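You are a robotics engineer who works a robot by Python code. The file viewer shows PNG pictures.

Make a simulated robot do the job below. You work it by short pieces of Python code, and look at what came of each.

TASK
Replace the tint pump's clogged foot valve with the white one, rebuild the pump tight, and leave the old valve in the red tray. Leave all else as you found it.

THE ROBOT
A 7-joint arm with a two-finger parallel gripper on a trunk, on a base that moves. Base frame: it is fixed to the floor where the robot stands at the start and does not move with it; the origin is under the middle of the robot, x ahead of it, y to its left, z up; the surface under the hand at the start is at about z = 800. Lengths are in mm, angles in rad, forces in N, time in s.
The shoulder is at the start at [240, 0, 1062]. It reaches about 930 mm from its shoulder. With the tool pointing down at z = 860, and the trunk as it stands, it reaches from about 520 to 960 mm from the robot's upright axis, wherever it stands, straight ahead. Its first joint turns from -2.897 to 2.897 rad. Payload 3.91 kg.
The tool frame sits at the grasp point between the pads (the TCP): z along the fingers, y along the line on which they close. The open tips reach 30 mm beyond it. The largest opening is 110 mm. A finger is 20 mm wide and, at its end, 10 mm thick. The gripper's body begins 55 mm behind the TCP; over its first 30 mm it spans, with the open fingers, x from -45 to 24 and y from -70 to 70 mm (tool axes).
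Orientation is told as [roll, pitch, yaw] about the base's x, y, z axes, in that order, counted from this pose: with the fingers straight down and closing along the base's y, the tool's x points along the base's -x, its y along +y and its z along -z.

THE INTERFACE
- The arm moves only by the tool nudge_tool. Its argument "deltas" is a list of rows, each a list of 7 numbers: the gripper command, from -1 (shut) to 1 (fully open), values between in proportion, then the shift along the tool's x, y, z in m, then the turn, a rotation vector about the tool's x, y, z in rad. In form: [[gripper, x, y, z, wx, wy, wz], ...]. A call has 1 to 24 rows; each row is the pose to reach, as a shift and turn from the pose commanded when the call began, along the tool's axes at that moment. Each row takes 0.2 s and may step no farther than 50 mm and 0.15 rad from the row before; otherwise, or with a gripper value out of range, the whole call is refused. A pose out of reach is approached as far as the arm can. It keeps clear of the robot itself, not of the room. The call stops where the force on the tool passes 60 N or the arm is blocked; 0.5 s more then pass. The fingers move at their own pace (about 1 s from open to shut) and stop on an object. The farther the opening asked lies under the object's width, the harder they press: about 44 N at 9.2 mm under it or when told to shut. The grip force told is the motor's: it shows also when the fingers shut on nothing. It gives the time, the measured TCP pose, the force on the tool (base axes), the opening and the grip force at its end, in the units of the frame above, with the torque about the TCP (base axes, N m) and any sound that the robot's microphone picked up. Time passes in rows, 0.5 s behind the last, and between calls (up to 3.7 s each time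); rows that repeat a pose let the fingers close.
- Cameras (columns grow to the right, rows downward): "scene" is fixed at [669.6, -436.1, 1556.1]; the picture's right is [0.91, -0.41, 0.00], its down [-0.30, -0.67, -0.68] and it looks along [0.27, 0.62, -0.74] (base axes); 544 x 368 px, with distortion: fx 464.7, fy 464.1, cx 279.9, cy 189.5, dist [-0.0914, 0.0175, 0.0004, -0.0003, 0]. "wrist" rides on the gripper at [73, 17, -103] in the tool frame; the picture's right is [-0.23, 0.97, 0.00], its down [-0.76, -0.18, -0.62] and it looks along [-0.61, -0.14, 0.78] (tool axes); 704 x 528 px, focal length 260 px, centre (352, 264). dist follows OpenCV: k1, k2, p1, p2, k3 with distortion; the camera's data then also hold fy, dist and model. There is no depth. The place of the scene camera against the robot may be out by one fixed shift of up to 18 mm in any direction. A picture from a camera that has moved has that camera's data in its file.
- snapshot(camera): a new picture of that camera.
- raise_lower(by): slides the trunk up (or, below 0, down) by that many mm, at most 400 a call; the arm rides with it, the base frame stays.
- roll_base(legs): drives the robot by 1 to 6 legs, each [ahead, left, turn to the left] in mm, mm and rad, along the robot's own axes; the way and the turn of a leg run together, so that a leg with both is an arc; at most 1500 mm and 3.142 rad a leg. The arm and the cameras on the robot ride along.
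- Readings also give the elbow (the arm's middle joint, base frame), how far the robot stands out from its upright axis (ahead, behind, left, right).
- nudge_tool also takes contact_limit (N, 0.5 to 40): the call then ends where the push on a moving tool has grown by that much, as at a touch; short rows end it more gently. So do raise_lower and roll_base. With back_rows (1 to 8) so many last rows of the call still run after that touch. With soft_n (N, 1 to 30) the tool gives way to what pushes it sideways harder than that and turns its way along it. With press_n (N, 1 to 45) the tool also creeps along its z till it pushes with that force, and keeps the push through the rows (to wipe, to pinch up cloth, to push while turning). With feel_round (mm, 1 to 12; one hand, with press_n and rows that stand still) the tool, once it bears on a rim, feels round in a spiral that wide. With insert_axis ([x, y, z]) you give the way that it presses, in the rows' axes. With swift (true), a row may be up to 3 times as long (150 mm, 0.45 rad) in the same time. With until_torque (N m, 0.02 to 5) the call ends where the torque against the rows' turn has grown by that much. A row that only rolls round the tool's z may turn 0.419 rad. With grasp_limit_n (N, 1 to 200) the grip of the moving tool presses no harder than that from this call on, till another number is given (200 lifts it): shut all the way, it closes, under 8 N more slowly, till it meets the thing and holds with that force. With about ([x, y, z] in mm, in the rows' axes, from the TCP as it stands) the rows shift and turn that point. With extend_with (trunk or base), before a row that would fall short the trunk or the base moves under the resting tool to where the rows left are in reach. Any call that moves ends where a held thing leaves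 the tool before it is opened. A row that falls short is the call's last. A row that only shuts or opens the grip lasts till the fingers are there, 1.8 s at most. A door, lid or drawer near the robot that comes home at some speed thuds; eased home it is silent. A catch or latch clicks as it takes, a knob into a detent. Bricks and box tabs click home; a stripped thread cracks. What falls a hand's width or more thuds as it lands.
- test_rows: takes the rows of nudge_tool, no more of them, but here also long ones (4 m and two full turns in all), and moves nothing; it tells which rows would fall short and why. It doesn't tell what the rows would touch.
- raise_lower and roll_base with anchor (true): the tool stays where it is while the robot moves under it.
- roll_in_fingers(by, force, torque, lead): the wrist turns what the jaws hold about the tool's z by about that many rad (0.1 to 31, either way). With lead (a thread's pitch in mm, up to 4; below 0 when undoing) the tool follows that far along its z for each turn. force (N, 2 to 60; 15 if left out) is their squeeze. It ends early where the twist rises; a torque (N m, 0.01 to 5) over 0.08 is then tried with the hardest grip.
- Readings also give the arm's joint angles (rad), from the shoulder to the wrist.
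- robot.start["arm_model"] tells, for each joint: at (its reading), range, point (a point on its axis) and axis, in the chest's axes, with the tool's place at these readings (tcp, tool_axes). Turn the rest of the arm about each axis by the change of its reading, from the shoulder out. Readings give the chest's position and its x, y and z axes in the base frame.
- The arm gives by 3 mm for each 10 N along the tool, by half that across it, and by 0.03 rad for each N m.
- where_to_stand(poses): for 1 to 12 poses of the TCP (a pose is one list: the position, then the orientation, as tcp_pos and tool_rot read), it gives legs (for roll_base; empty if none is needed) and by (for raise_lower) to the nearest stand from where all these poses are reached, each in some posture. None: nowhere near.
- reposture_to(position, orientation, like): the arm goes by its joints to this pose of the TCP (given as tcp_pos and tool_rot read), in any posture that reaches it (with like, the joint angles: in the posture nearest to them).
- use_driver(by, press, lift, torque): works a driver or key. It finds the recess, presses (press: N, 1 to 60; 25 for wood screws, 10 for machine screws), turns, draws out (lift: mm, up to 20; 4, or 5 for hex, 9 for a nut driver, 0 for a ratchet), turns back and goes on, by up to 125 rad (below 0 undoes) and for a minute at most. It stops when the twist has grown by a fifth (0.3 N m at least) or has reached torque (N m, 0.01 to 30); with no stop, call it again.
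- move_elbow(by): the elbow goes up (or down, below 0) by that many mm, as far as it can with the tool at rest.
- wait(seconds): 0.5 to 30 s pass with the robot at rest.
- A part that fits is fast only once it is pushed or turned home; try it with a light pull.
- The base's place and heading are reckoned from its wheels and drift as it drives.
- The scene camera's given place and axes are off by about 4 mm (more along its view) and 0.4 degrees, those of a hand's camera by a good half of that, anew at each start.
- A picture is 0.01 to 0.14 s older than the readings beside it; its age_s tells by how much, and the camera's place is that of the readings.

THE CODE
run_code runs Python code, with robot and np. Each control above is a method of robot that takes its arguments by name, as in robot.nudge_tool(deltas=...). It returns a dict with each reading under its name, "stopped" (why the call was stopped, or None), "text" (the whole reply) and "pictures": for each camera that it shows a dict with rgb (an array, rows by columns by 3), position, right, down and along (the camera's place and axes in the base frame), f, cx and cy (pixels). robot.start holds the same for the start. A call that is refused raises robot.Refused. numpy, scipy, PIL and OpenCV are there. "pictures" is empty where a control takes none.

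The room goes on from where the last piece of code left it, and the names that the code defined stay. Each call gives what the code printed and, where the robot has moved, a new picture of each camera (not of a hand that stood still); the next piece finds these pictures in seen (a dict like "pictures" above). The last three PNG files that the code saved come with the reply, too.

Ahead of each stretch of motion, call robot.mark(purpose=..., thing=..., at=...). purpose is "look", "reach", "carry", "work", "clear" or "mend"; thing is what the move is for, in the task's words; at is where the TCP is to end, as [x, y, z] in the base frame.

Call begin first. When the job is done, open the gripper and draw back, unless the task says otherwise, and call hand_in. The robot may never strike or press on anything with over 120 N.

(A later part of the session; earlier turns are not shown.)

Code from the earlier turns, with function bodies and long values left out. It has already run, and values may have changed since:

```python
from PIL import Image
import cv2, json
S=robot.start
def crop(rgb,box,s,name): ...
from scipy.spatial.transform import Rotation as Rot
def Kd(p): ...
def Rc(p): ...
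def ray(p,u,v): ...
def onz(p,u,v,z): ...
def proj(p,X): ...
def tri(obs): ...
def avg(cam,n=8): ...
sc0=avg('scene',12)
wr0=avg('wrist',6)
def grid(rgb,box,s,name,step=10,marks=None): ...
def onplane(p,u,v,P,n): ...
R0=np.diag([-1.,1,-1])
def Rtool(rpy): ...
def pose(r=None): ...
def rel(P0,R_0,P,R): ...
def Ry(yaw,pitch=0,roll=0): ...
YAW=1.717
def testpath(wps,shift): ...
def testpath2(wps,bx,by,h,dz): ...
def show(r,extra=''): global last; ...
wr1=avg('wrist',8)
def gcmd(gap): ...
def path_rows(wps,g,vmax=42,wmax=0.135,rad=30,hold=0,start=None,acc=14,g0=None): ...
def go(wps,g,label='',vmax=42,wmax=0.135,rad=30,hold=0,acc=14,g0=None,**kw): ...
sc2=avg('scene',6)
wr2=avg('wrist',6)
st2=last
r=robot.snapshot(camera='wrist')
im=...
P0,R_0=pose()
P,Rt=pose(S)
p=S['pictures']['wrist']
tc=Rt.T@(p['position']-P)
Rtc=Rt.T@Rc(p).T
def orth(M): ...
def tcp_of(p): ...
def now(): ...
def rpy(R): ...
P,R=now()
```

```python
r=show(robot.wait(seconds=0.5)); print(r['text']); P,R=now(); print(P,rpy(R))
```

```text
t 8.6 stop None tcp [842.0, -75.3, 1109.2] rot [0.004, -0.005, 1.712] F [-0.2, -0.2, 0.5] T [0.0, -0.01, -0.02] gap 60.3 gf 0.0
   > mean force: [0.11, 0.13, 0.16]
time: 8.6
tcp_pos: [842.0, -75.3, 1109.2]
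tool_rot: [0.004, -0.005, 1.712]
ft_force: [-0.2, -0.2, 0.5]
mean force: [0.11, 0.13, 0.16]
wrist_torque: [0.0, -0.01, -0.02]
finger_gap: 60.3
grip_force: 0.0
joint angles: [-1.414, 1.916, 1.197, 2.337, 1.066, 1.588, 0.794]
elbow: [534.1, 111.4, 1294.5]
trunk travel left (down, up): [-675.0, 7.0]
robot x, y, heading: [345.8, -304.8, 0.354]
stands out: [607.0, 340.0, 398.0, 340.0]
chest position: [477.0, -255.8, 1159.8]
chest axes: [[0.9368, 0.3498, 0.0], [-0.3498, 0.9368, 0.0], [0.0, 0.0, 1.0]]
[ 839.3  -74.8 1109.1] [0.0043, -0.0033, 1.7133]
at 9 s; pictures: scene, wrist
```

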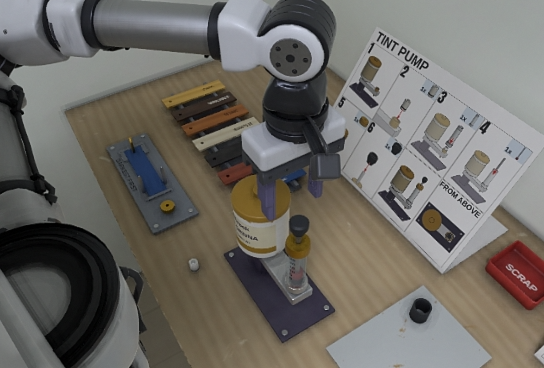

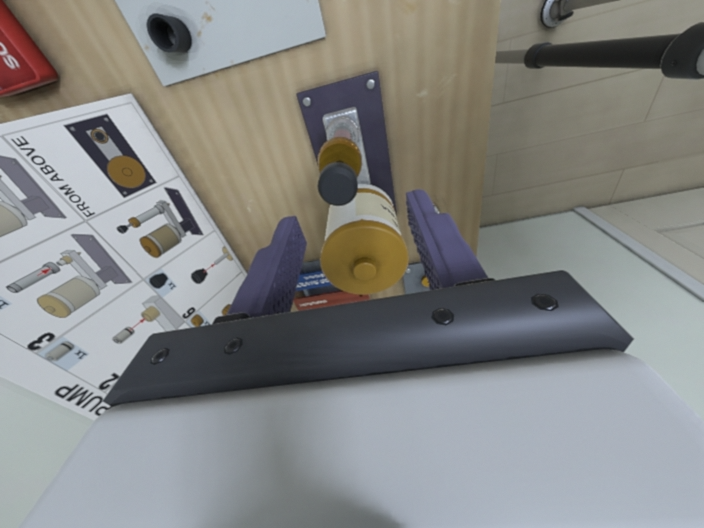

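```python
from scipy.optimize import least_squares
tc0=np.array([73.4,17.,-103.2]); Rtc0=orth(Rtc); tc=tc0.copy(); Rtc=Rtc0
def fixcam(p,xw,xs):
    q=dict(p)
    if 'dist' in p and p['f']>400:
        Rm=Rot.from_rotvec(xs[3:6]).as_matrix()@orth(Rc(p).T); q['position']=np.array(p['position'])+xs[:3]
    else:
        P,R=tcp_of(p); q['position']=P+R@(tc0+xw[:3]); Rm=R@Rot.from_rotvec(xw[3:6]).as_matrix()@Rtc0
    q['right'],q['down'],q['along']=Rm.T; return q
OBS=dict(
 psA=[(sc0,231,254),(wr0,268.7,300.7),(wr1,299.7,124)],
 psB=[(sc0,284.3,332),(wr1,172.3,125),(wr2,370.3,83.5)],
 psC=[(sc0,325.9,307),(wr2,306.3,101.3)],
 mat1=[(sc0,423,284.5),(wr1,201,264),(wr2,163,86.3)],
 mat2=[(sc0,325.5,348),(wr1,150,155),(wr2,325,36.3)],
 mat3=[(sc0,491.5,357),(wr1,123,264)],
 nut=[(sc0,167,204.8),(wr0,342.6,255),(wr1,422.8,75.3)],
 s1=[(sc0,155.3,225.7),(wr0,315.5,235.5),(wr1,403.5,36.3)],
 s2=[(sc0,189.8,210.3),(wr0,336.3,272),(wr1,397.2,108),(wr2,408,270)],
 s3=[(sc0,111.8,147.2),(wr0,518,167.7)],
 hole=[(sc0,227.3,175.3),(wr1,413.7,184.6)],
 knobtop=[(sc0,298.7,221.5),(wr2,337.5,188.5),(wr1,86.5,235.5)],
 captop=[(sc0,297.6,241.5),(wr2,339.3,164.5),(wr1,123,211.5)],
 lid=[(sc0,260.4,189.3),(wr2,365,272),(wr1,222,217)],
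 cuptop=[(sc0,422.3,306.3),(wr1,162.5,253),(wr2,161.8,32.5)],
 valve=[(sc0,192.8,261.3),(wr1,300,62)],
)
FING=[(wr2,-30.15,1,295.3,215.3),(wr2,-30.15,-1,306.3,242),(wr2,30.15,1,405.3,192),(wr2,30.15,-1,408.3,223.5),(wr0,-55.05,1,254.7,224),(wr0,-55.05,-1,268,250),(wr0,55.05,1,453.5,182.5),(wr0,55.05,-1,453.5,214)]
def bundle():
    names=list(OBS); X0=np.array([tri(OBS[n])[0] for n in names])
    def res(x):
        xw,xs=x[:6],x[6:12]; w,zt,dy=x[12:15]; X=x[15:].reshape(-1,3); out=[]; C={}
        def cam(p):
            if id(p) not in C: C[id(p)]=fixcam(p,xw,xs)
            return C[id(p)]
        for n,Xi in zip(names,X):
            for p,u,v in OBS[n]: out+=list((proj(cam(p),Xi)[0]-[u,v])/0.5)
        for p,y,sx,u,v in FING:
            P,R=tcp_of(p); out+=list((proj(cam(p),P+R@[sx*w,y+np.sign(y)*dy,zt])[0]-[u,v])/0.5)
        out+=list(xw[:3]/2)+list(xw[3:]/0.004)+list(xs[:3]/12)+list(xs[3:]/0.007)+[(w-10)/1,(zt-30)/3,dy/0.5]
        return np.array(out)
    s=least_squares(res,np.r_[np.zeros(12),10,30,0,X0.ravel()],loss='soft_l1',x_scale='jac')
    sd=np.sqrt(np.diag(np.linalg.inv(s.jac.T@s.jac)))
    print('wrist',s.x[:3],np.degrees(s.x[3:6]).round(2).tolist(),'sd',sd[:3],'scene',s.x[6:9],np.degrees(s.x[9:12]).round(2).tolist(),'fing',s.x[12:15],'rms px',0.5*np.sqrt(np.mean(res(s.x)**2)))
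    PT={n:X for n,X in zip(names,s.x[15:].reshape(-1,3))}
    for i,n in enumerate(names): print(n,PT[n],sd[15+3*i:18+3*i],[ (proj(fixcam(p,s.x[:6],s.x[6:12]),PT[n])[0]-[u,v]).round(1).tolist() for p,u,v in OBS[n]])
    return s.x[:6],s.x[6:12],PT
XW,XS,PT=bundle()
def C(p): return fixcam(p,XW,XS)
```

```text
wrist [-2.7 -0.7  0.1] [0.25, -0.03, -0.41] sd [0.7 0.4 1.7] scene [ -4.3   7.5 -18.2] [-0.11, 0.08, -0.2] fing [ 9.5 29.1  1. ] rms px 0.35774305238465876
psA [785.   66.  810.1] [0.8 0.9 2.2] [[-0.1, -0.1], [0.6, -0.0], [-0.5, -0.1]]
psB [ 812.2 -118.4  808.5] [0.7 0.7 2.6] [[0.2, 0.2], [-0.1, -0.0], [0.0, 0.3]]
psC [ 897.  -106.2  810.4] [1.  0.9 4. ] [[0.2, -0.0], [0.2, 0.0]]
mat1 [1080.6 -137.   804.2] [1.4 0.8 3.4] [[-0.1, 0.0], [0.0, -0.0], [-0.1, -0.0]]
mat2 [ 863.5 -168.9  802.8] [0.6 0.9 2.9] [[-0.0, -0.2], [0.2, 0.1], [0.2, -0.3]]
mat3 [1103.7 -300.3  804.6] [1.7 1.8 3.7] [[-0.1, 0.1], [0.0, 0.1]]
nut [704.9 222.4 824.6] [0.9 0.9 2.1] [[-0.2, -0.2], [0.5, 0.0], [-0.6, -0.1]]
s1 [670.9 190.1 812.2] [0.9 1.  2.1] [[0.3, -0.5], [0.6, -0.1], [-0.6, -0.3]]
s2 [746.1 201.  809.8] [0.9 1.  2.2] [[0.6, 0.1], [0.5, -0.2], [-0.9, -0.0], [0.6, 1.0]]
s3 [631.5 457.2 814. ] [1.6 1.7 3.4] [[-0.1, 0.3], [0.1, 0.1]]
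hole [845.9 253.  821.6] [1.3 1.6 3.6] [[-0.1, 0.1], [0.0, 0.1]]
knobtop [ 849.6  -78.4 1041.3] [0.5 0.5 1.8] [[-0.2, -0.2], [-0.6, 0.1], [-0.1, -0.7]]
captop [849.9 -79.2 995. ] [0.5 0.6 2. ] [[0.3, 0.3], [-0.3, 0.7], [-0.2, -1.3]]
lid [ 834.7   25.3 1009.6] [0.6 0.5 1.9] [[-0.3, -0.1], [-0.5, 0.0], [-0.1, -0.2]]
cuptop [1037.1 -184.3  835.3] [1.1 0.9 3.1] [[-0.0, 0.2], [0.0, 0.6], [0.1, -0.0]]
valve [712.8  68.6 825.2] [0.9 0.7 2.5] [[-0.1, 0.0], [-0.0, 0.1]]
at 9 s; pictures: none, as the robot has not moved
```

```python
def pose(r=None):
    if r is None: return now()
    return np.array(r['tcp_pos'],float),Rtool(r['tool_rot'])
def st():
    P,R=now(); print('   now',P,rpy(R)); return P,R
AX=np.array([849.8,-79.])
robot.mark(purpose='reach',thing='pump cap',at=[852,-79,1000])
r=go([([*AX,1080],Ry(YAW)),([*AX,1000],Ry(YAW))],gcmd(50),vmax=25,acc=9,rad=12); st()
wr3=avg('wrist',6); sc3=avg('scene',6)
def circ(c,r,z,n=48):
    a=np.linspace(0,2*np.pi,n,endpoint=False); return np.c_[c[0]+r*np.cos(a),c[1]+r*np.sin(a),np.full(n,z)]
grid(wr3['rgb'],(270,170,450,340),6,'a.png',marks=proj(C(wr3),np.r_[circ(AX,18,995),circ(AX,18,979),circ(AX,13.5,1036)]))
```

```text
t 10.3 stop None tcp [855.0, -78.6, 999.8] rot [-0.002, 0.002, 1.724] F [-1.2, 0.0, 0.4] T [-0.03, 0.01, 0.0] gap 50.0 gf 0.1
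   > joints allow a turn about the tool's z of: [2.269, -1.92]
   now [ 852.6  -78.  1000.4] [-0.0029, 0.0003, 1.7235]
at 10 s; pictures: scene, wrist, a.png
```

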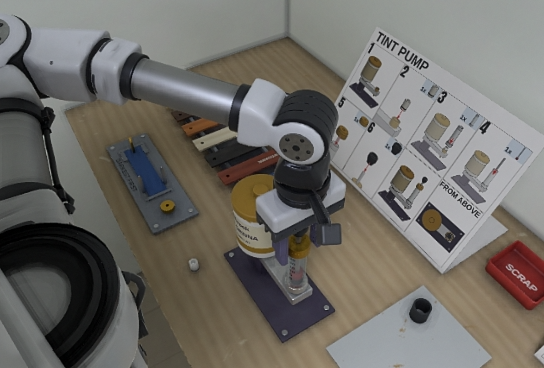

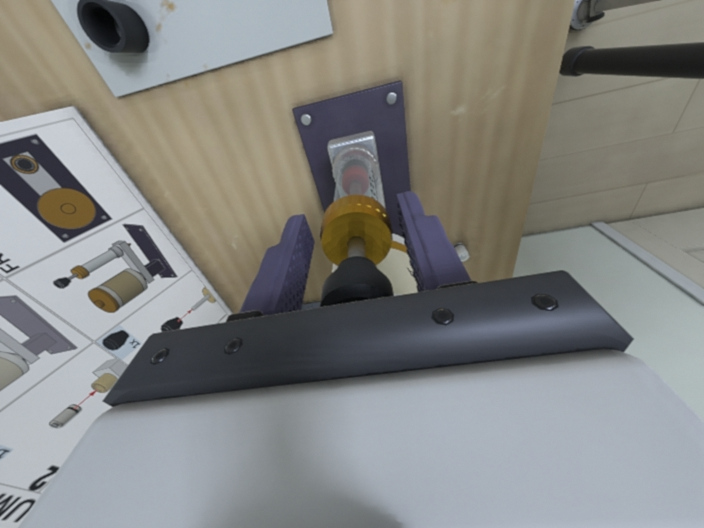

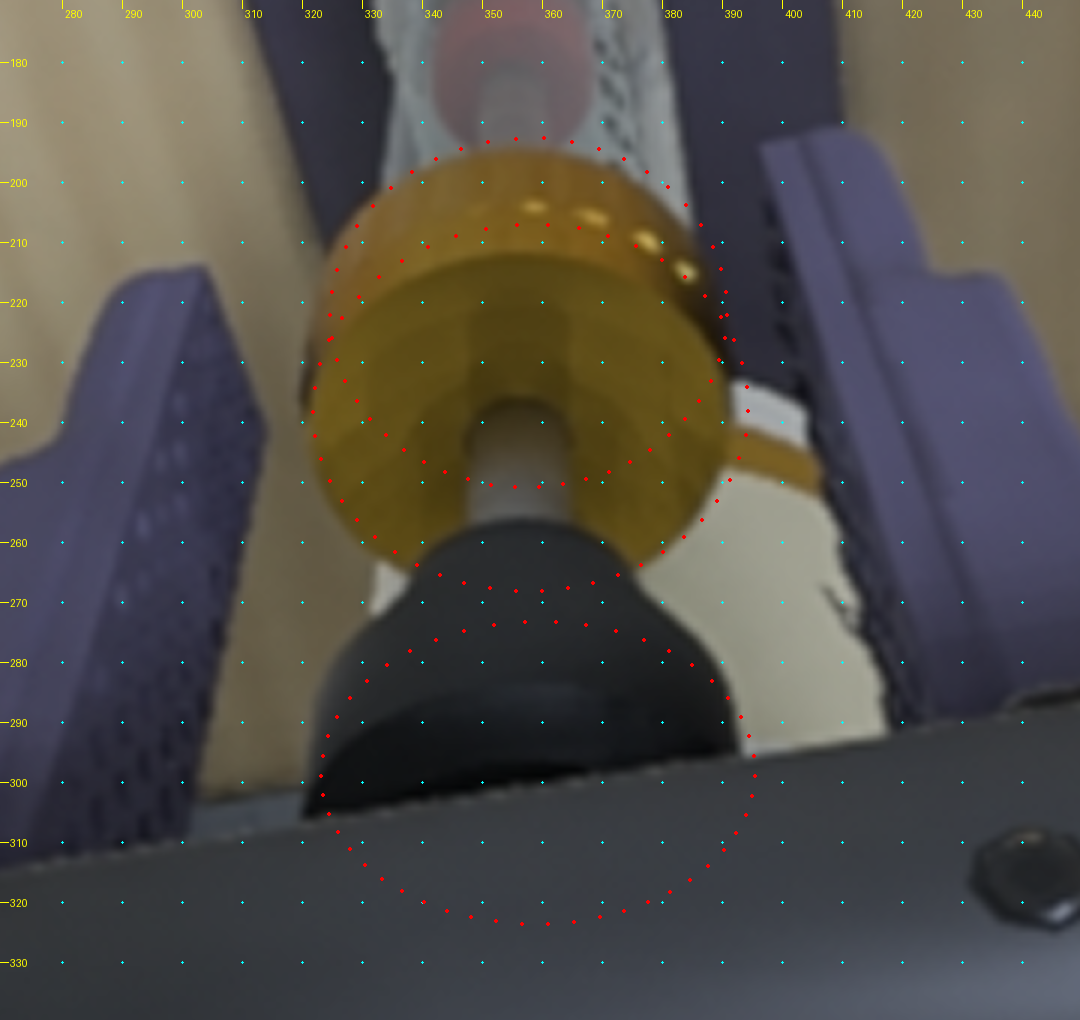

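```python
grid(wr3['rgb'],(280,20,420,200),6,'a.png')
grid(wr3['rgb'],(60,0,180,110),8,'b.png')
def blob(p,u,v,r=7,bright=True):
    g=p['rgb'].astype(float).mean(2); u0,v0=int(round(u)),int(round(v)); w=g[v0-r:v0+r+1,u0-r:u0+r+1]
    b=np.median(np.r_[w[0],w[-1],w[:,0],w[:,-1]]); d=(w-b)*(1 if bright else -1); t=np.percentile(d,85); m=np.clip(d/t,0,1)**2
    yy,xx=np.mgrid[-r:r+1,-r:r+1]; return u0+(m*xx).sum()/m.sum(),v0+(m*yy).sum()/m.sum()
print(blob(wr3,391.5,98,9),blob(wr3,306,119.5,9),blob(wr2,370.3,83.5),blob(wr2,306.3,101.3),blob(wr1,172.3,125))
```

```text
(np.float64(391.378838487431), np.float64(96.94505047190835)) (np.float64(305.5917236110142), np.float64(118.87813623342441)) (np.float64(370.4438061065066), np.float64(82.93719772154043)) (np.float64(306.29669554343604), np.float64(101.01074717356485)) (np.float64(170.57348210758258), np.float64(125.77224291762371))
at 10 s; pictures: a.png, b.png
```

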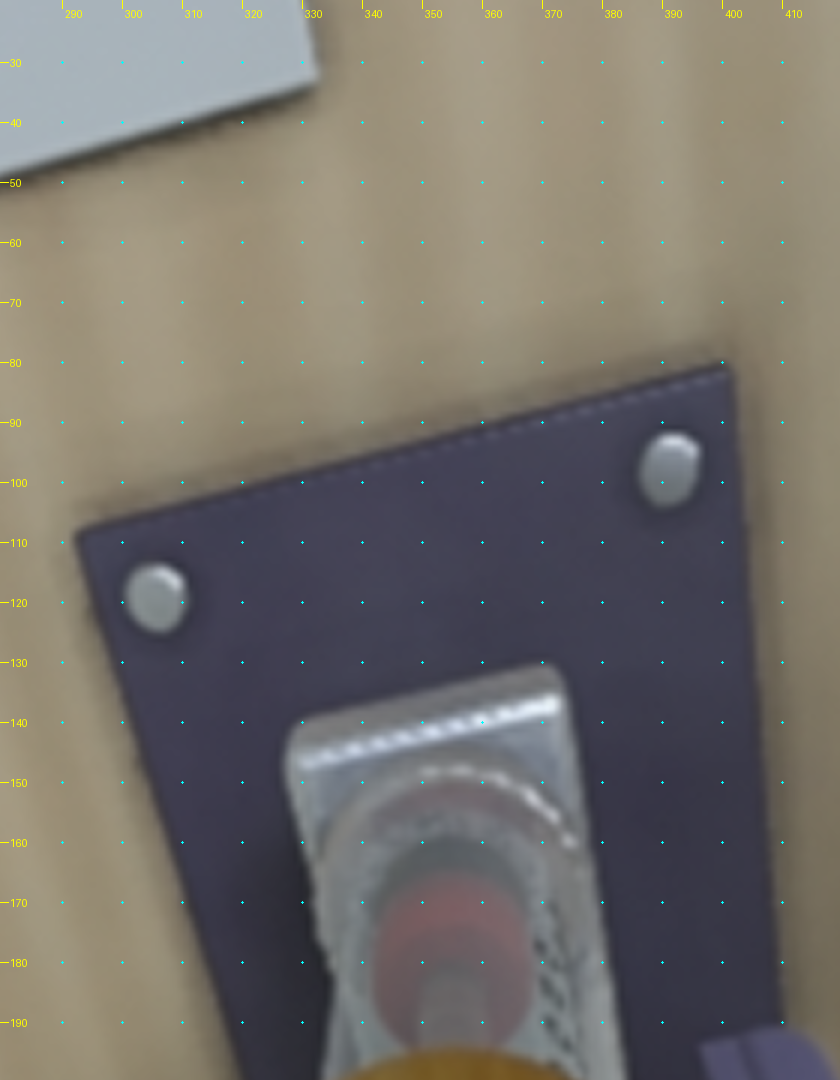

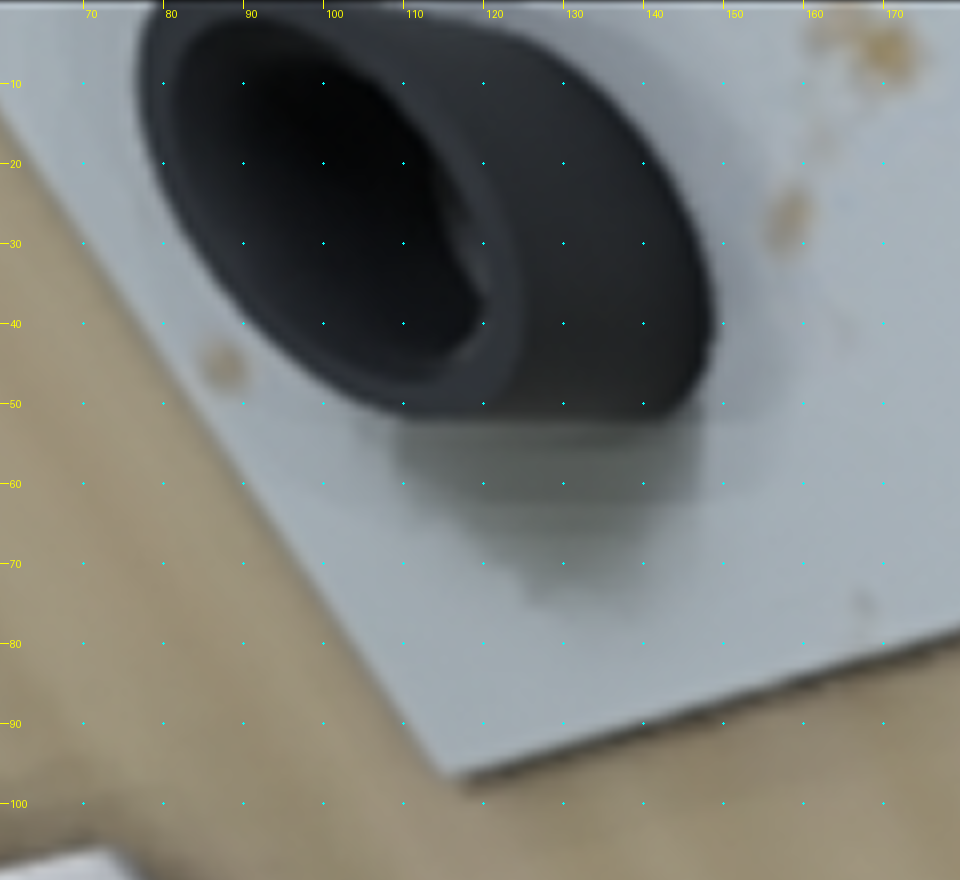

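```python
OBS['psB'].append((wr3,391.3,97.8)); OBS['psC'].append((wr3,305.6,119.3)); OBS['mat1'].append((wr3,115.3,96.7)); OBS['mat2'].append((wr3,332.8,32.8))
OBS.pop('captop',None); OBS.pop('cuptop',None)
FING+= [(wr3,-25,1,303.7,213.7),(wr3,-25,-1,314.3,241.5),(wr3,25,1,396,193.7)]
# circles: name -> (centre key, z0, r0, [(pic,[pts])])
CEN=dict(ax=[850,-79],cup=[1037,-184])
CIR=dict(
 captop=('ax',995,17.5,[(wr3,[(356,211.5),(340,215.3),(330,222),(323.5,231),(321.7,241),(323.5,251),(330,259),(336,263),(372,214.3),(382,221),(389,231),(391.3,241),(389.5,251),(383,259.5),(377,264)]),
    (wr1,[(104,203),(107,197.5),(113,195),(122,197),(132,202.5),(140,210.5),(143,218),(141,223),(133,226),(125,225),(110,214),(105,208)]),
    (wr2,[(340,143),(328,147),(320,157),(318.5,165),(352,147),(359.5,156),(361,163),(359,172)])]),
 capbot=('ax',979,18,[(wr3,[(356,194.5),(340,198),(330,205),(372,197.3),(382,204)]),(wr1,[(125,187.8),(135,189.5),(145,195.5),(151,203),(153.3,210)]),(wr2,[(340,136.5),(328,140),(352,140)])]),
 cuptop=('cup',835,17,[(wr3,[(77,10),(79.3,22),(85,32),(93,41.5),(102,48.5),(112,52),(121,49.5),(125,40),(123.5,28),(118,17),(110,8)]),(wr2,[(146.3,25),(149,36),(156,45),(166,51.5),(174,50.5),(177.5,42),(174.5,30),(166,19),(156,13.7),(149,16)]),(wr1,[(154.2,251),(157,256),(165,259.8),(170,258.5),(169,252),(162,247.3),(156,247.3)])]),
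 cupin=('cup',835,14,[(wr3,[(81,12),(84,4),(90,1.7),(100,4),(108,10),(115,19),(119.5,29),(121,38),(118,45),(111,47.5),(102,44),(93,37),(86,28)])]),
 cupbot=('cup',804,17,[(wr3,[(125,4),(135,10),(143,20),(147.5,30),(149,40),(147,48)]),(wr2,[(178,18.5),(185,25),(190,35),(191,43),(188,50)]),(wr1,[(169,238),(175,240),(179.5,245)])]),
)
def bundle():
    names=list(OBS); X0=np.array([tri(OBS[n])[0] for n in names]); cn=list(CEN); ci=list(CIR); k=15+3*len(names); k2=k+2*len(cn)
    def res(x):
        xw,xs=x[:6],x[6:12]; w,zt,dy=x[12:15]; X=x[15:k].reshape(-1,3); out=[]; Cc={}
        cen=dict(zip(cn,x[k:k2].reshape(-1,2))); zr=x[k2:].reshape(-1,2)
        def cam(p):
            if id(p) not in Cc: Cc[id(p)]=fixcam(p,xw,xs)
            return Cc[id(p)]
        for n,Xi in zip(names,X):
            for p,u,v in OBS[n]: out+=list((proj(cam(p),Xi)[0]-[u,v])/0.5)
        for p,y,sx,u,v in FING:
            P,R=tcp_of(p); out+=list((proj(cam(p),P+R@[sx*w,y+np.sign(y)*dy,zt])[0]-[u,v])/0.5)
        for n,(z,rr) in zip(ci,zr):
            c=cen[CIR[n][0]]
            for p,uv in CIR[n][3]:
                q=cam(p); uv=np.array(uv,float); K,d=Kd(q); xn=cv2.undistortPoints(uv[:,None,:],K,d)[:,0]
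                D=np.c_[xn,np.ones(len(xn))]@Rc(q); t=(z-q['position'][2])/D[:,2]; Q=q['position']+D*t[:,None]
                out+=list((np.linalg.norm(Q[:,:2]-c,axis=1)-rr)/(t/q['f'])/0.7)
            out+=[(z-CIR[n][1])/8]
        out+=list(xw[:3]/2)+list(xw[3:]/0.004)+list(xs[:3]/12)+list(xs[3:]/0.007)+[(w-10)/1,(zt-30)/3,dy/0.5]
        return np.array(out)
    x0=np.r_[XW,XS,10,30,0,X0.ravel(),np.array([CEN[c] for c in cn],float).ravel(),np.array([CIR[n][1:3] for n in ci],float).ravel()]
    s=least_squares(res,x0,loss='soft_l1',x_scale='jac',max_nfev=40)
    sd=np.sqrt(np.diag(np.linalg.inv(s.jac.T@s.jac)))
    print('wrist',s.x[:3],np.degrees(s.x[3:6]).round(2).tolist(),'sd',sd[:3],'scene',s.x[6:9],np.degrees(s.x[9:12]).round(2).tolist(),'fing',s.x[12:15],'rms px',0.5*np.sqrt(np.mean(res(s.x)**2)))
    PT={n:X for n,X in zip(names,s.x[15:k].reshape(-1,3))}
    for i,n in enumerate(names): print(n,PT[n],sd[15+3*i:18+3*i],[ (proj(fixcam(p,s.x[:6],s.x[6:12]),PT[n])[0]-[u,v]).round(1).tolist() for p,u,v in OBS[n]])
    for i,n in enumerate(cn): PT[n]=s.x[k+2*i:k+2*i+2]; print(n,PT[n],sd[k+2*i:k+2*i+2])
    for i,n in enumerate(ci): print(n,s.x[k2+2*i:k2+2*i+2],sd[k2+2*i:k2+2*i+2])
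    return s.x[:6],s.x[6:12],PT
XW,XS,PT=bundle()
```

```text
wrist [-1.5  0.2  0.5] [0.51, -0.34, -0.35] sd [0.6 0.3 1.6] scene [ -3.8   9.7 -23. ] [-0.04, -0.17, -0.02] fing [ 9.7 29.9  1.3] rms px 0.3786873392902253
psA [785.9  65.5 812. ] [0.7 0.9 2. ] [[-0.2, 0.0], [1.0, 0.1], [-0.5, -0.1]]
psB [ 813.4 -117.5  811.9] [0.5 0.6 2.1] [[0.1, 0.0], [0.2, 0.6], [-0.1, 0.4], [1.0, -0.5]]
psC [ 898.  -105.3  813.4] [1.  0.8 3.9] [[0.5, -0.1], [-0.3, 0.3], [0.7, -0.2]]
mat1 [1078.6 -136.5  810.2] [1.3 0.5 2.4] [[0.0, 0.2], [-0.2, -0.2], [-0.4, -0.1], [0.2, 0.2]]
mat2 [ 864.3 -167.5  806.7] [0.5 0.5 2.7] [[-0.1, -0.4], [0.7, 0.6], [-0.0, -0.1], [0.4, -0.3]]
mat3 [1101.1 -297.5  811.6] [1.6 1.3 2.5] [[-0.1, 0.1], [0.0, 0.1]]
nut [706.1 221.7 824.7] [0.7 0.9 2. ] [[-0.2, -0.0], [0.8, 0.1], [-0.5, -0.2]]
s1 [672.3 189.5 812. ] [0.7 1.  2. ] [[0.2, -0.3], [1.0, 0.0], [-0.6, -0.4]]
s2 [747.2 200.4 810.8] [0.7 0.9 2. ] [[0.5, 0.0], [0.8, -0.0], [-0.6, -0.1], [0.7, 0.3]]
s3 [632.5 456.8 812.9] [1.5 1.6 3.3] [[-0.1, 0.3], [0.1, 0.1]]
hole [846.3 251.5 824. ] [1.3 1.5 3.3] [[0.1, -0.1], [-0.0, -0.1]]
knobtop [ 849.5  -78.9 1042.3] [0.4 0.5 1.7] [[0.0, 0.2], [-0.4, 0.3], [-0.2, -0.6]]
lid [ 834.8   25.  1010.3] [0.4 0.4 1.7] [[-0.3, -0.1], [-0.3, -0.0], [-0.1, -0.1]]
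valve [714.1  68.2 826.5] [0.6 0.7 2.3] [[-0.3, 0.1], [-0.0, 0.2]]
ax [850.4 -78.9] [0.2 0.4]
cup [1035.2 -182.3] [0.9 0.4]
captop [996.3  17.2] [1.6 0.1]
capbot [980.5  18.6] [1.8 0.4]
cuptop [840.9  15.4] [2.  0.2]
cupin [841.   12.7] [1.9 0.2]
cupbot [810.9  15.5] [2.1 0.5]
at 10 s; pictures: none, as the robot has not moved
```

```python
AX=PT['ax'].copy()
robot.mark(purpose='reach',thing='pump cap',at=[853,-79.5,1000])
P0,R_0=now(); d=rel(P0,R_0,[*AX,1000.4],Ry(1.7235))
r=show(robot.nudge_tool(deltas=[[gcmd(46)]+d,[gcmd(44)]+d])); st()
```

```text
t 11.4 stop None tcp [852.3, -78.6, 1000.8] rot [-0.002, 0.002, 1.724] F [-0.1, -0.6, 0.2] T [-0.02, -0.02, -0.01] gap 44.0 gf 0.0
   > joints allow a turn about the tool's z of: [2.269, -1.92]
   now [850.9 -79.3 999.2] [-0.0054, -0.0001, 1.7241]
at 11 s; pictures: scene, wrist
```

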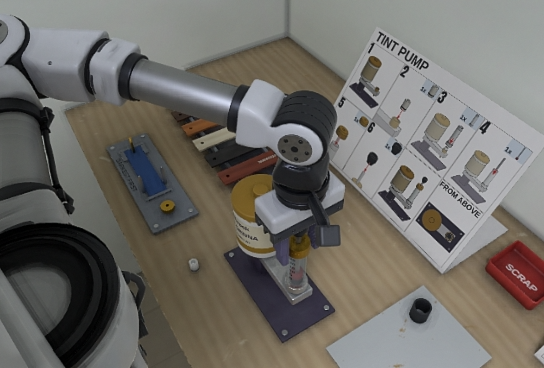

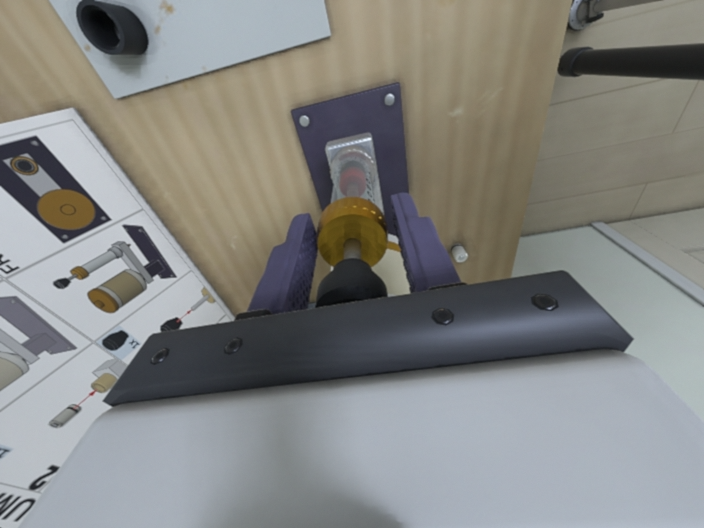

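```python
wr4=avg('wrist',4)
robot.mark(purpose='work',thing='pump cap',at=[852,-79,1002])
r=show(robot.roll_in_fingers(by=-3.0,force=40,torque=1.5,lead=-2.0)); st()
wr5=avg('wrist',4); sc5=avg('scene',6)
a=crop(sc3['rgb'],(270,220,330,310),9,'a.png'); b=crop(sc5['rgb'],(270,220,330,310),9,'a.png')
Image.fromarray(np.hstack([np.array(a),np.array(b)])).save('a.png')
grid(wr5['rgb'],(280,120,440,320),5,'b.png')
```

```text
t 30.7 stop None tcp [853.2, -77.6, 1001.9] rot [-0.007, 0.004, 2.627] F [-0.4, 0.8, -0.2] T [-0.02, -0.01, -0.02] gap 55.6 gf 0.0
   > mean force: [0.08, 0.0, -0.03]
   > fingers rolled: -3.002
   > strokes: 3
   now [ 850.5  -78.1 1001.7] [-0.0066, 0.0007, 2.6272]
at 31 s; pictures: scene, wrist, a.png, b.png
```

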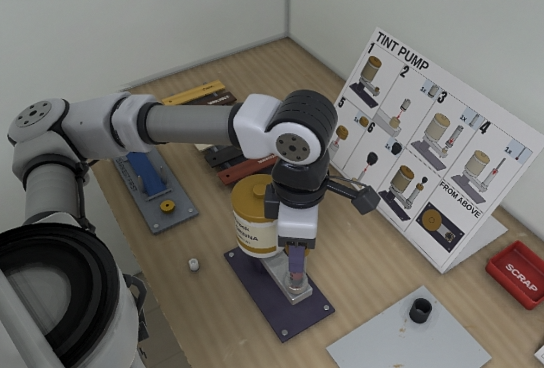

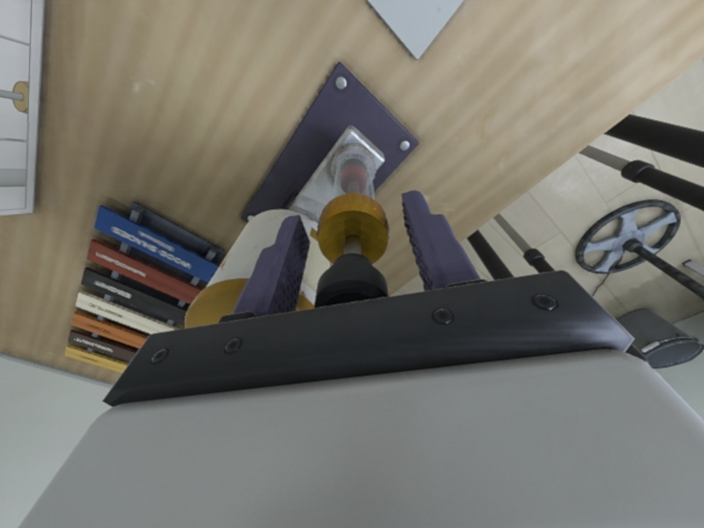

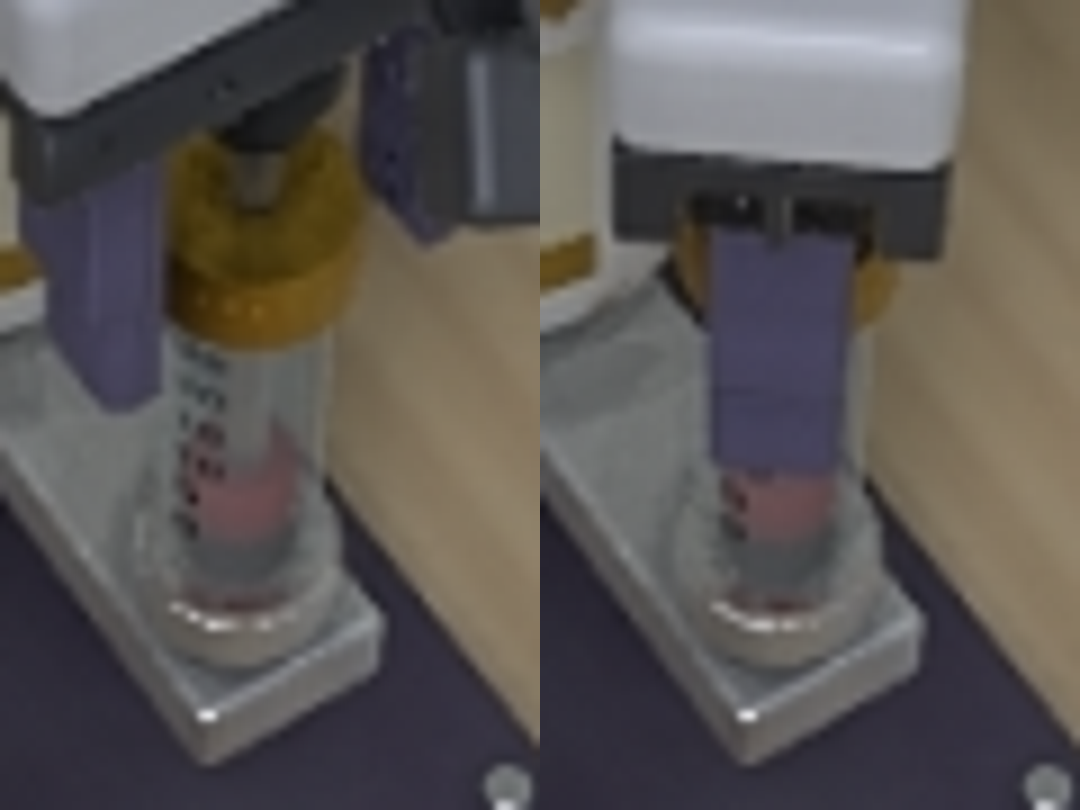

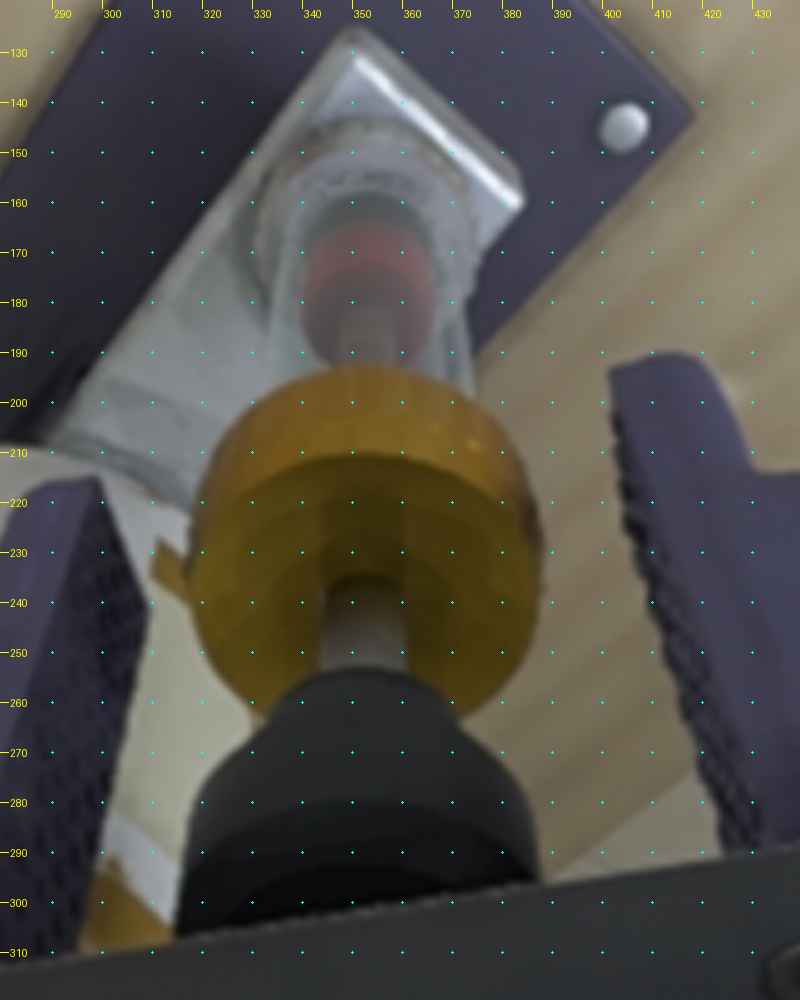

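```python
from scipy.ndimage import map_coordinates, gaussian_filter
def edgepts(p,c,z,r,ang,w=3.0,minstr=2.0):
    q=C(p); img=gaussian_filter(p['rgb'].astype(float),(0.5,0.5,0)); out=[]
    for a in ang:
        d=np.array([np.cos(a),np.sin(a),0]); X=np.array([c[0],c[1],z])+r*d
        u=proj(q,X)[0]; t=proj(q,X+0.1*np.array([-d[1],d[0],0]))[0]-u; t/=np.linalg.norm(t); n=np.array([t[1],-t[0]])
        s=np.arange(-w-0.5,w+0.51,0.25); pr=0
        for o in(-1,0,1):
            xy=u+o*t+s[:,None]*n; pr=pr+np.array([map_coordinates(img[...,k],[xy[:,1],xy[:,0]],order=1) for k in range(3)])/3
        g=np.linalg.norm(pr[:,4:]-pr[:,:-4],axis=0); i=np.argmax(g)
        if 0<i<len(g)-1 and g[i]>minstr:
            lo,hi=max(0,i-3),min(len(g),i+4); ww=np.clip(g[lo:hi]-0.6*g[i],0,None); out.append(u+n*(ww@s[2:-2][lo:hi])/ww.sum())
    return np.array(out)
def fitcirc(views,c,z,r,free='xyz',it=2,w=3.0):
    x=np.array([c[0],c[1],z,r],float); idx=['xyzr'.index(k) for k in free]
    for _ in range(it):
        E=[(C(p),edgepts(p,x[:2],x[2],x[3],ang,w)) for p,ang in views]
        def res(v):
            y=x.copy(); y[idx]=v; out=[]
            for q,uv in E:
                K,d=Kd(q); xn=cv2.undistortPoints(uv[:,None,:],K,d)[:,0]; D=np.c_[xn,np.ones(len(xn))]@Rc(q); t=(y[2]-q['position'][2])/D[:,2]; Q=q['position']+D*t[:,None]
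                out+=list((np.linalg.norm(Q[:,:2]-y[:2],axis=1)-y[3])/(t/q['f']))
            return np.array(out)
        s=least_squares(res,x[idx],loss='soft_l1',f_scale=0.4); x[idx]=s.x; w=max(1.5,w*0.6)
    return x,round(float(np.median(abs(s.fun))),2),E
def camang(p,c): 
    d=C(p)['position'][:2]-np.array(c[:2]); return np.arctan2(d[1],d[0])
for p in (wr3,wr4,wr5):
    a0=camang(p,AX); print(fitcirc([(p,a0+np.linspace(-2.1,2.1,40))],AX,996.5,17.2,'xyz')[:2],fitcirc([(p,a0+np.linspace(-2.1,2.1,40))],AX,996.5,17.2,'z')[:2])
```

```text
(array([850.6, -79.6, 997.3,  17.2]), 0.29) (array([850.4, -78.9, 996.2,  17.2]), 0.46)
(array([851. , -79.8, 995.9,  17.2]), 0.28) (array([850.4, -78.9, 994.3,  17.2]), 0.79)
(array([851.8, -79.5, 997.6,  17.2]), 0.1) (array([850.4, -78.9, 994.8,  17.2]), 0.4)
at 31 s; pictures: none, as the robot has not moved
```

```python
robot.mark(purpose='work',thing='pump cap',at=[852,-79,1008])
r=show(robot.roll_in_fingers(by=-18,force=25,torque=1.0,lead=-2.5)); st()
wr6=avg('wrist',4); sc6=avg('scene',6)
crop(sc6['rgb'],(260,190,340,310),8,'a.png')
grid(wr6['rgb'],(280,120,440,320),5,'b.png')
```

```text
t 105.3 stop None tcp [852.9, -76.6, 1007.6] rot [-0.013, 0.01, 1.477] F [0.2, 0.2, 0.1] T [0.01, 0.02, -0.02] gap 56.6 gf 0.1
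   > mean force: [0.22, -0.07, -0.14]
   > fingers rolled: -14.573
   > strokes: 6
   now [ 850.1  -77.7 1007.2] [-0.014, 0.0085, 1.4793]
at 105 s; pictures: scene, wrist, a.png, b.png
```

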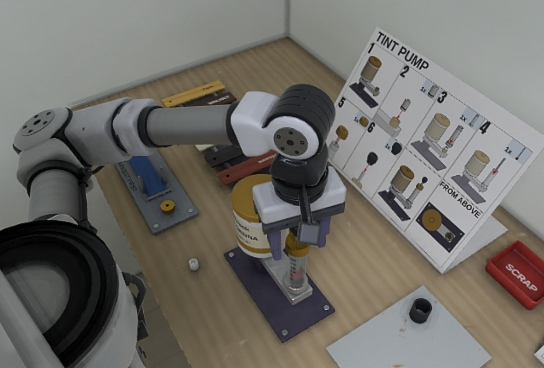

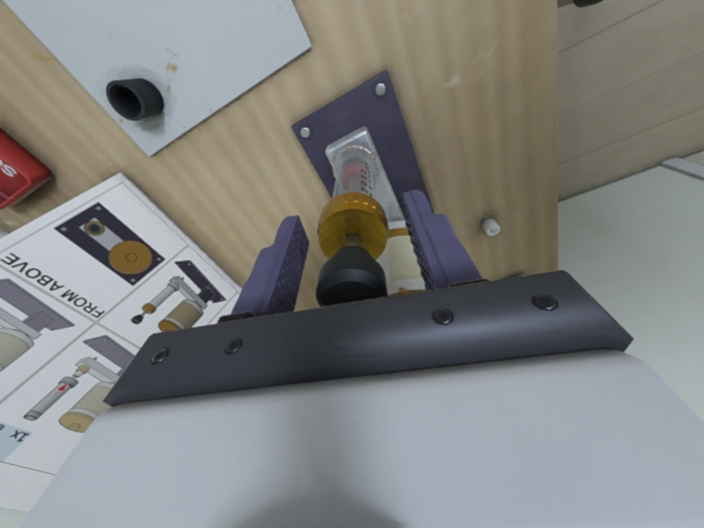

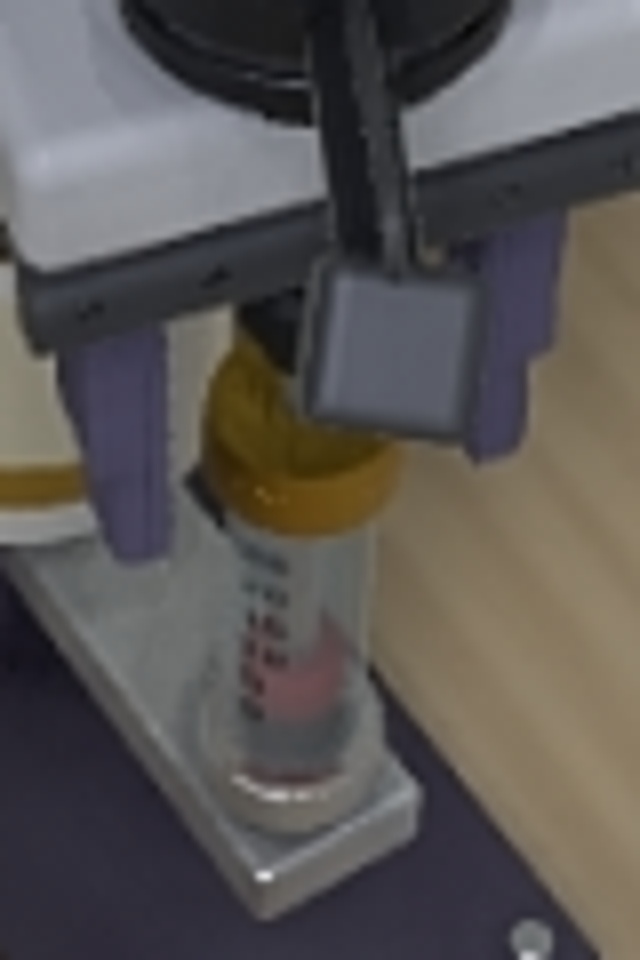

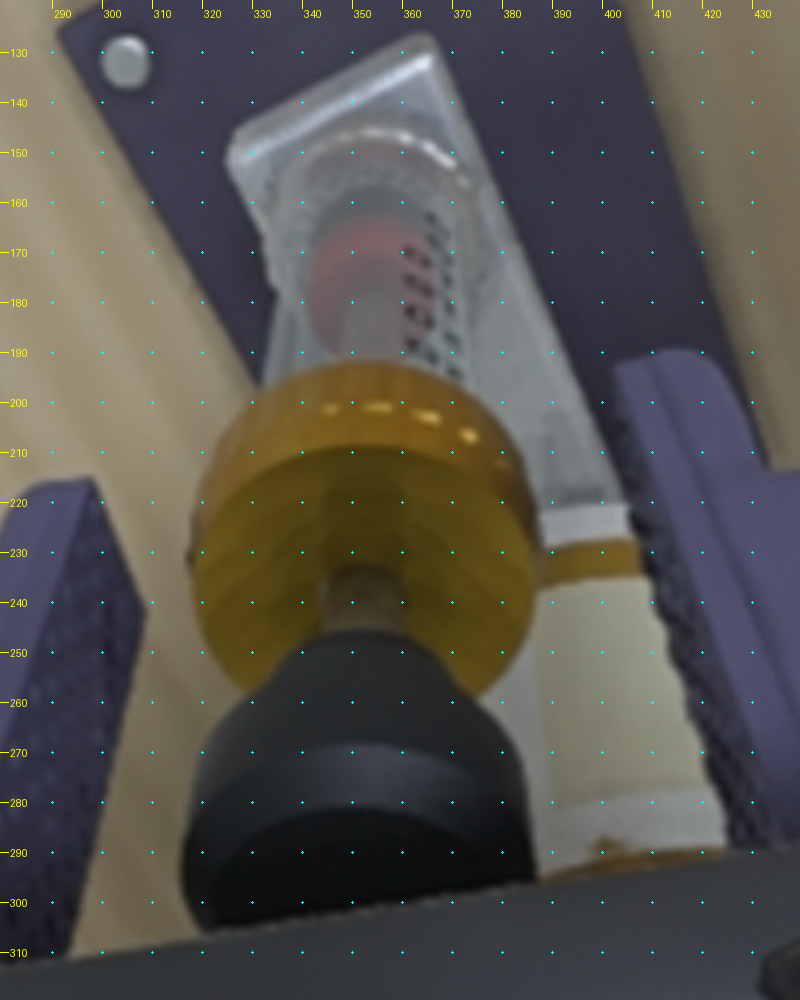

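```python
print(r['text'])
for p,z in ((wr3,996.5),(wr4,996),(wr5,997),(wr6,1001)):
    a0=camang(p,AX); print(fitcirc([(p,a0+np.linspace(-1.9,1.9,40))],AX,z,17.2,'xyz')[:2],fitcirc([(p,a0+np.linspace(-1.9,1.9,40))],[851,-79.5],z,17.2,'z')[:2])
for p in (sc0,sc6):
    a0=camang(p,AX); print(fitcirc([(p,a0+np.linspace(-0.8,0.8,20))],AX,981 if p is sc0 else 985,18.3,'z')[:2])
a=crop(sc0['rgb'],(275,210,325,300),10,'a.png'); b=crop(sc6['rgb'],(275,210,325,300),10,'a.png')
Image.fromarray(np.hstack([np.array(a),np.array(b)])).save('a.png')
```

```text
time: 105.3
tcp_pos: [852.9, -76.6, 1007.6]
tool_rot: [-0.013, 0.01, 1.477]
ft_force: [0.2, 0.2, 0.1]
mean force: [0.22, -0.07, -0.14]
wrist_torque: [0.01, 0.02, -0.02]
finger_gap: 56.6
grip_force: 0.1
joint angles: [-1.292, 1.389, 1.328, 2.423, 1.51, 1.848, 0.902]
elbow: [578.3, 138.9, 1106.1]
trunk travel left (down, up): [-678.0, 5.0]
robot x, y, heading: [345.8, -304.8, 0.354]
stands out: [615.0, 340.0, 404.0, 340.0]
chest position: [476.2, -256.5, 1163.4]
chest axes: [[0.9368, 0.3498, 0.0], [-0.3498, 0.9368, 0.0], [0.0, 0.0, 1.0]]
fingers rolled: -14.573
strokes: 6
(array([850.6, -79.7, 997.6,  17.2]), 0.26) (array([851. , -79.5, 997.2,  17.2]), 0.53)
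(array([851. , -80. , 996.4,  17.2]), 0.27) (array([851. , -79.5, 995.4,  17.2]), 0.23)
(array([851.8, -79.6, 997.7,  17.2]), 0.12) (array([851. , -79.5, 996.4,  17.2]), 0.6)
(array([ 849.6,  -79.2, 1000.8,   17.2]), 0.13) (array([ 851. ,  -79.5, 1000.7,   17.2]), 0.82)
(array([850.4, -78.9, 981.3,  18.3]), 0.11)
(array([850.4, -78.9, 985.5,  18.3]), 0.15)
at 105 s; pictures: a.png
```

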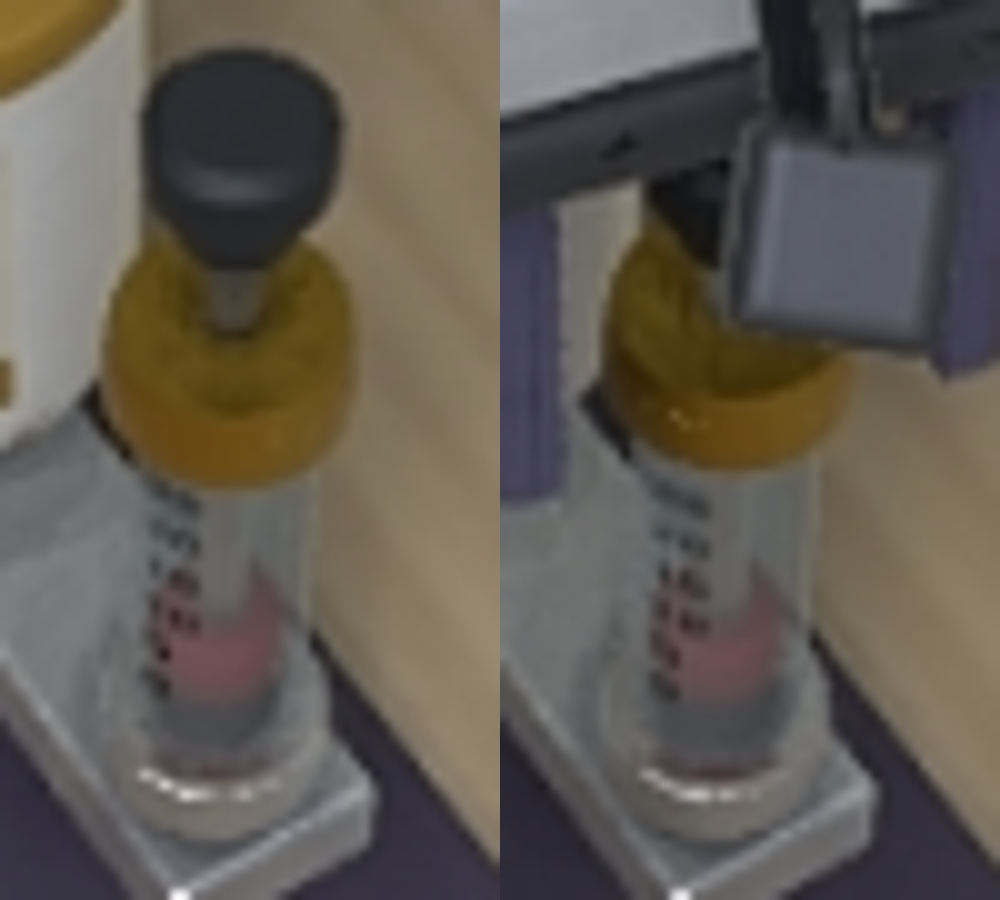

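```python
AX=np.array([850.7,-79.3])
def yaw_of(R): return rpy(R)[2]
def trim(P,g,yaw=None,n=2,**kw):
    P0,R_0=now(); d=np.array(rel(P0,R_0,P,Ry(yaw_of(R_0) if yaw is None else yaw)))
    r=show(robot.nudge_tool(deltas=[[g]+[float(a) for a in d*(i+1)/n] for i in range(n)],**kw)); st(); return r
robot.mark(purpose='work',thing='pump cap',at=[853,-79,1008])
trim([*AX,1005],gcmd(45))
r=show(robot.roll_in_fingers(by=-14,force=20,torque=1.0,lead=-1.5)); st()
wr7=avg('wrist',4); sc7=avg('scene',6)
crop(sc7['rgb'],(260,190,340,310),8,'a.png')
grid(wr7['rgb'],(280,120,440,320),5,'b.png')
```

```text
t 106.3 stop None tcp [852.8, -79.4, 1005.2] rot [0.002, 0.002, 1.478] F [-0.8, 0.8, 0.9] T [-0.01, 0.04, -0.04] gap 44.6 gf 0.1
   > joints allow a turn about the tool's z of: [2.094, -3.84]
   now [ 852.1  -78.8 1006. ] [0.0013, 0.0013, 1.4801]
 t 115.1 stop it has come off its thread and is still held tcp [852.8, -76.4, 1009.8] rot [-0.002, 0.001, -1.317] F [-0.1, 0.2, -0.4] T [-0.01, 0.01, 0.01] gap 37.0 gf 17.2
   > fingers rolled: -3.491
   > strokes: 2
   > stopped: it has come off its thread and is still held
   now [ 850.9  -76.8 1011.6] [-0.0026, 0.0009, -1.3149]
at 115 s; pictures: scene, wrist, a.png, b.png
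```

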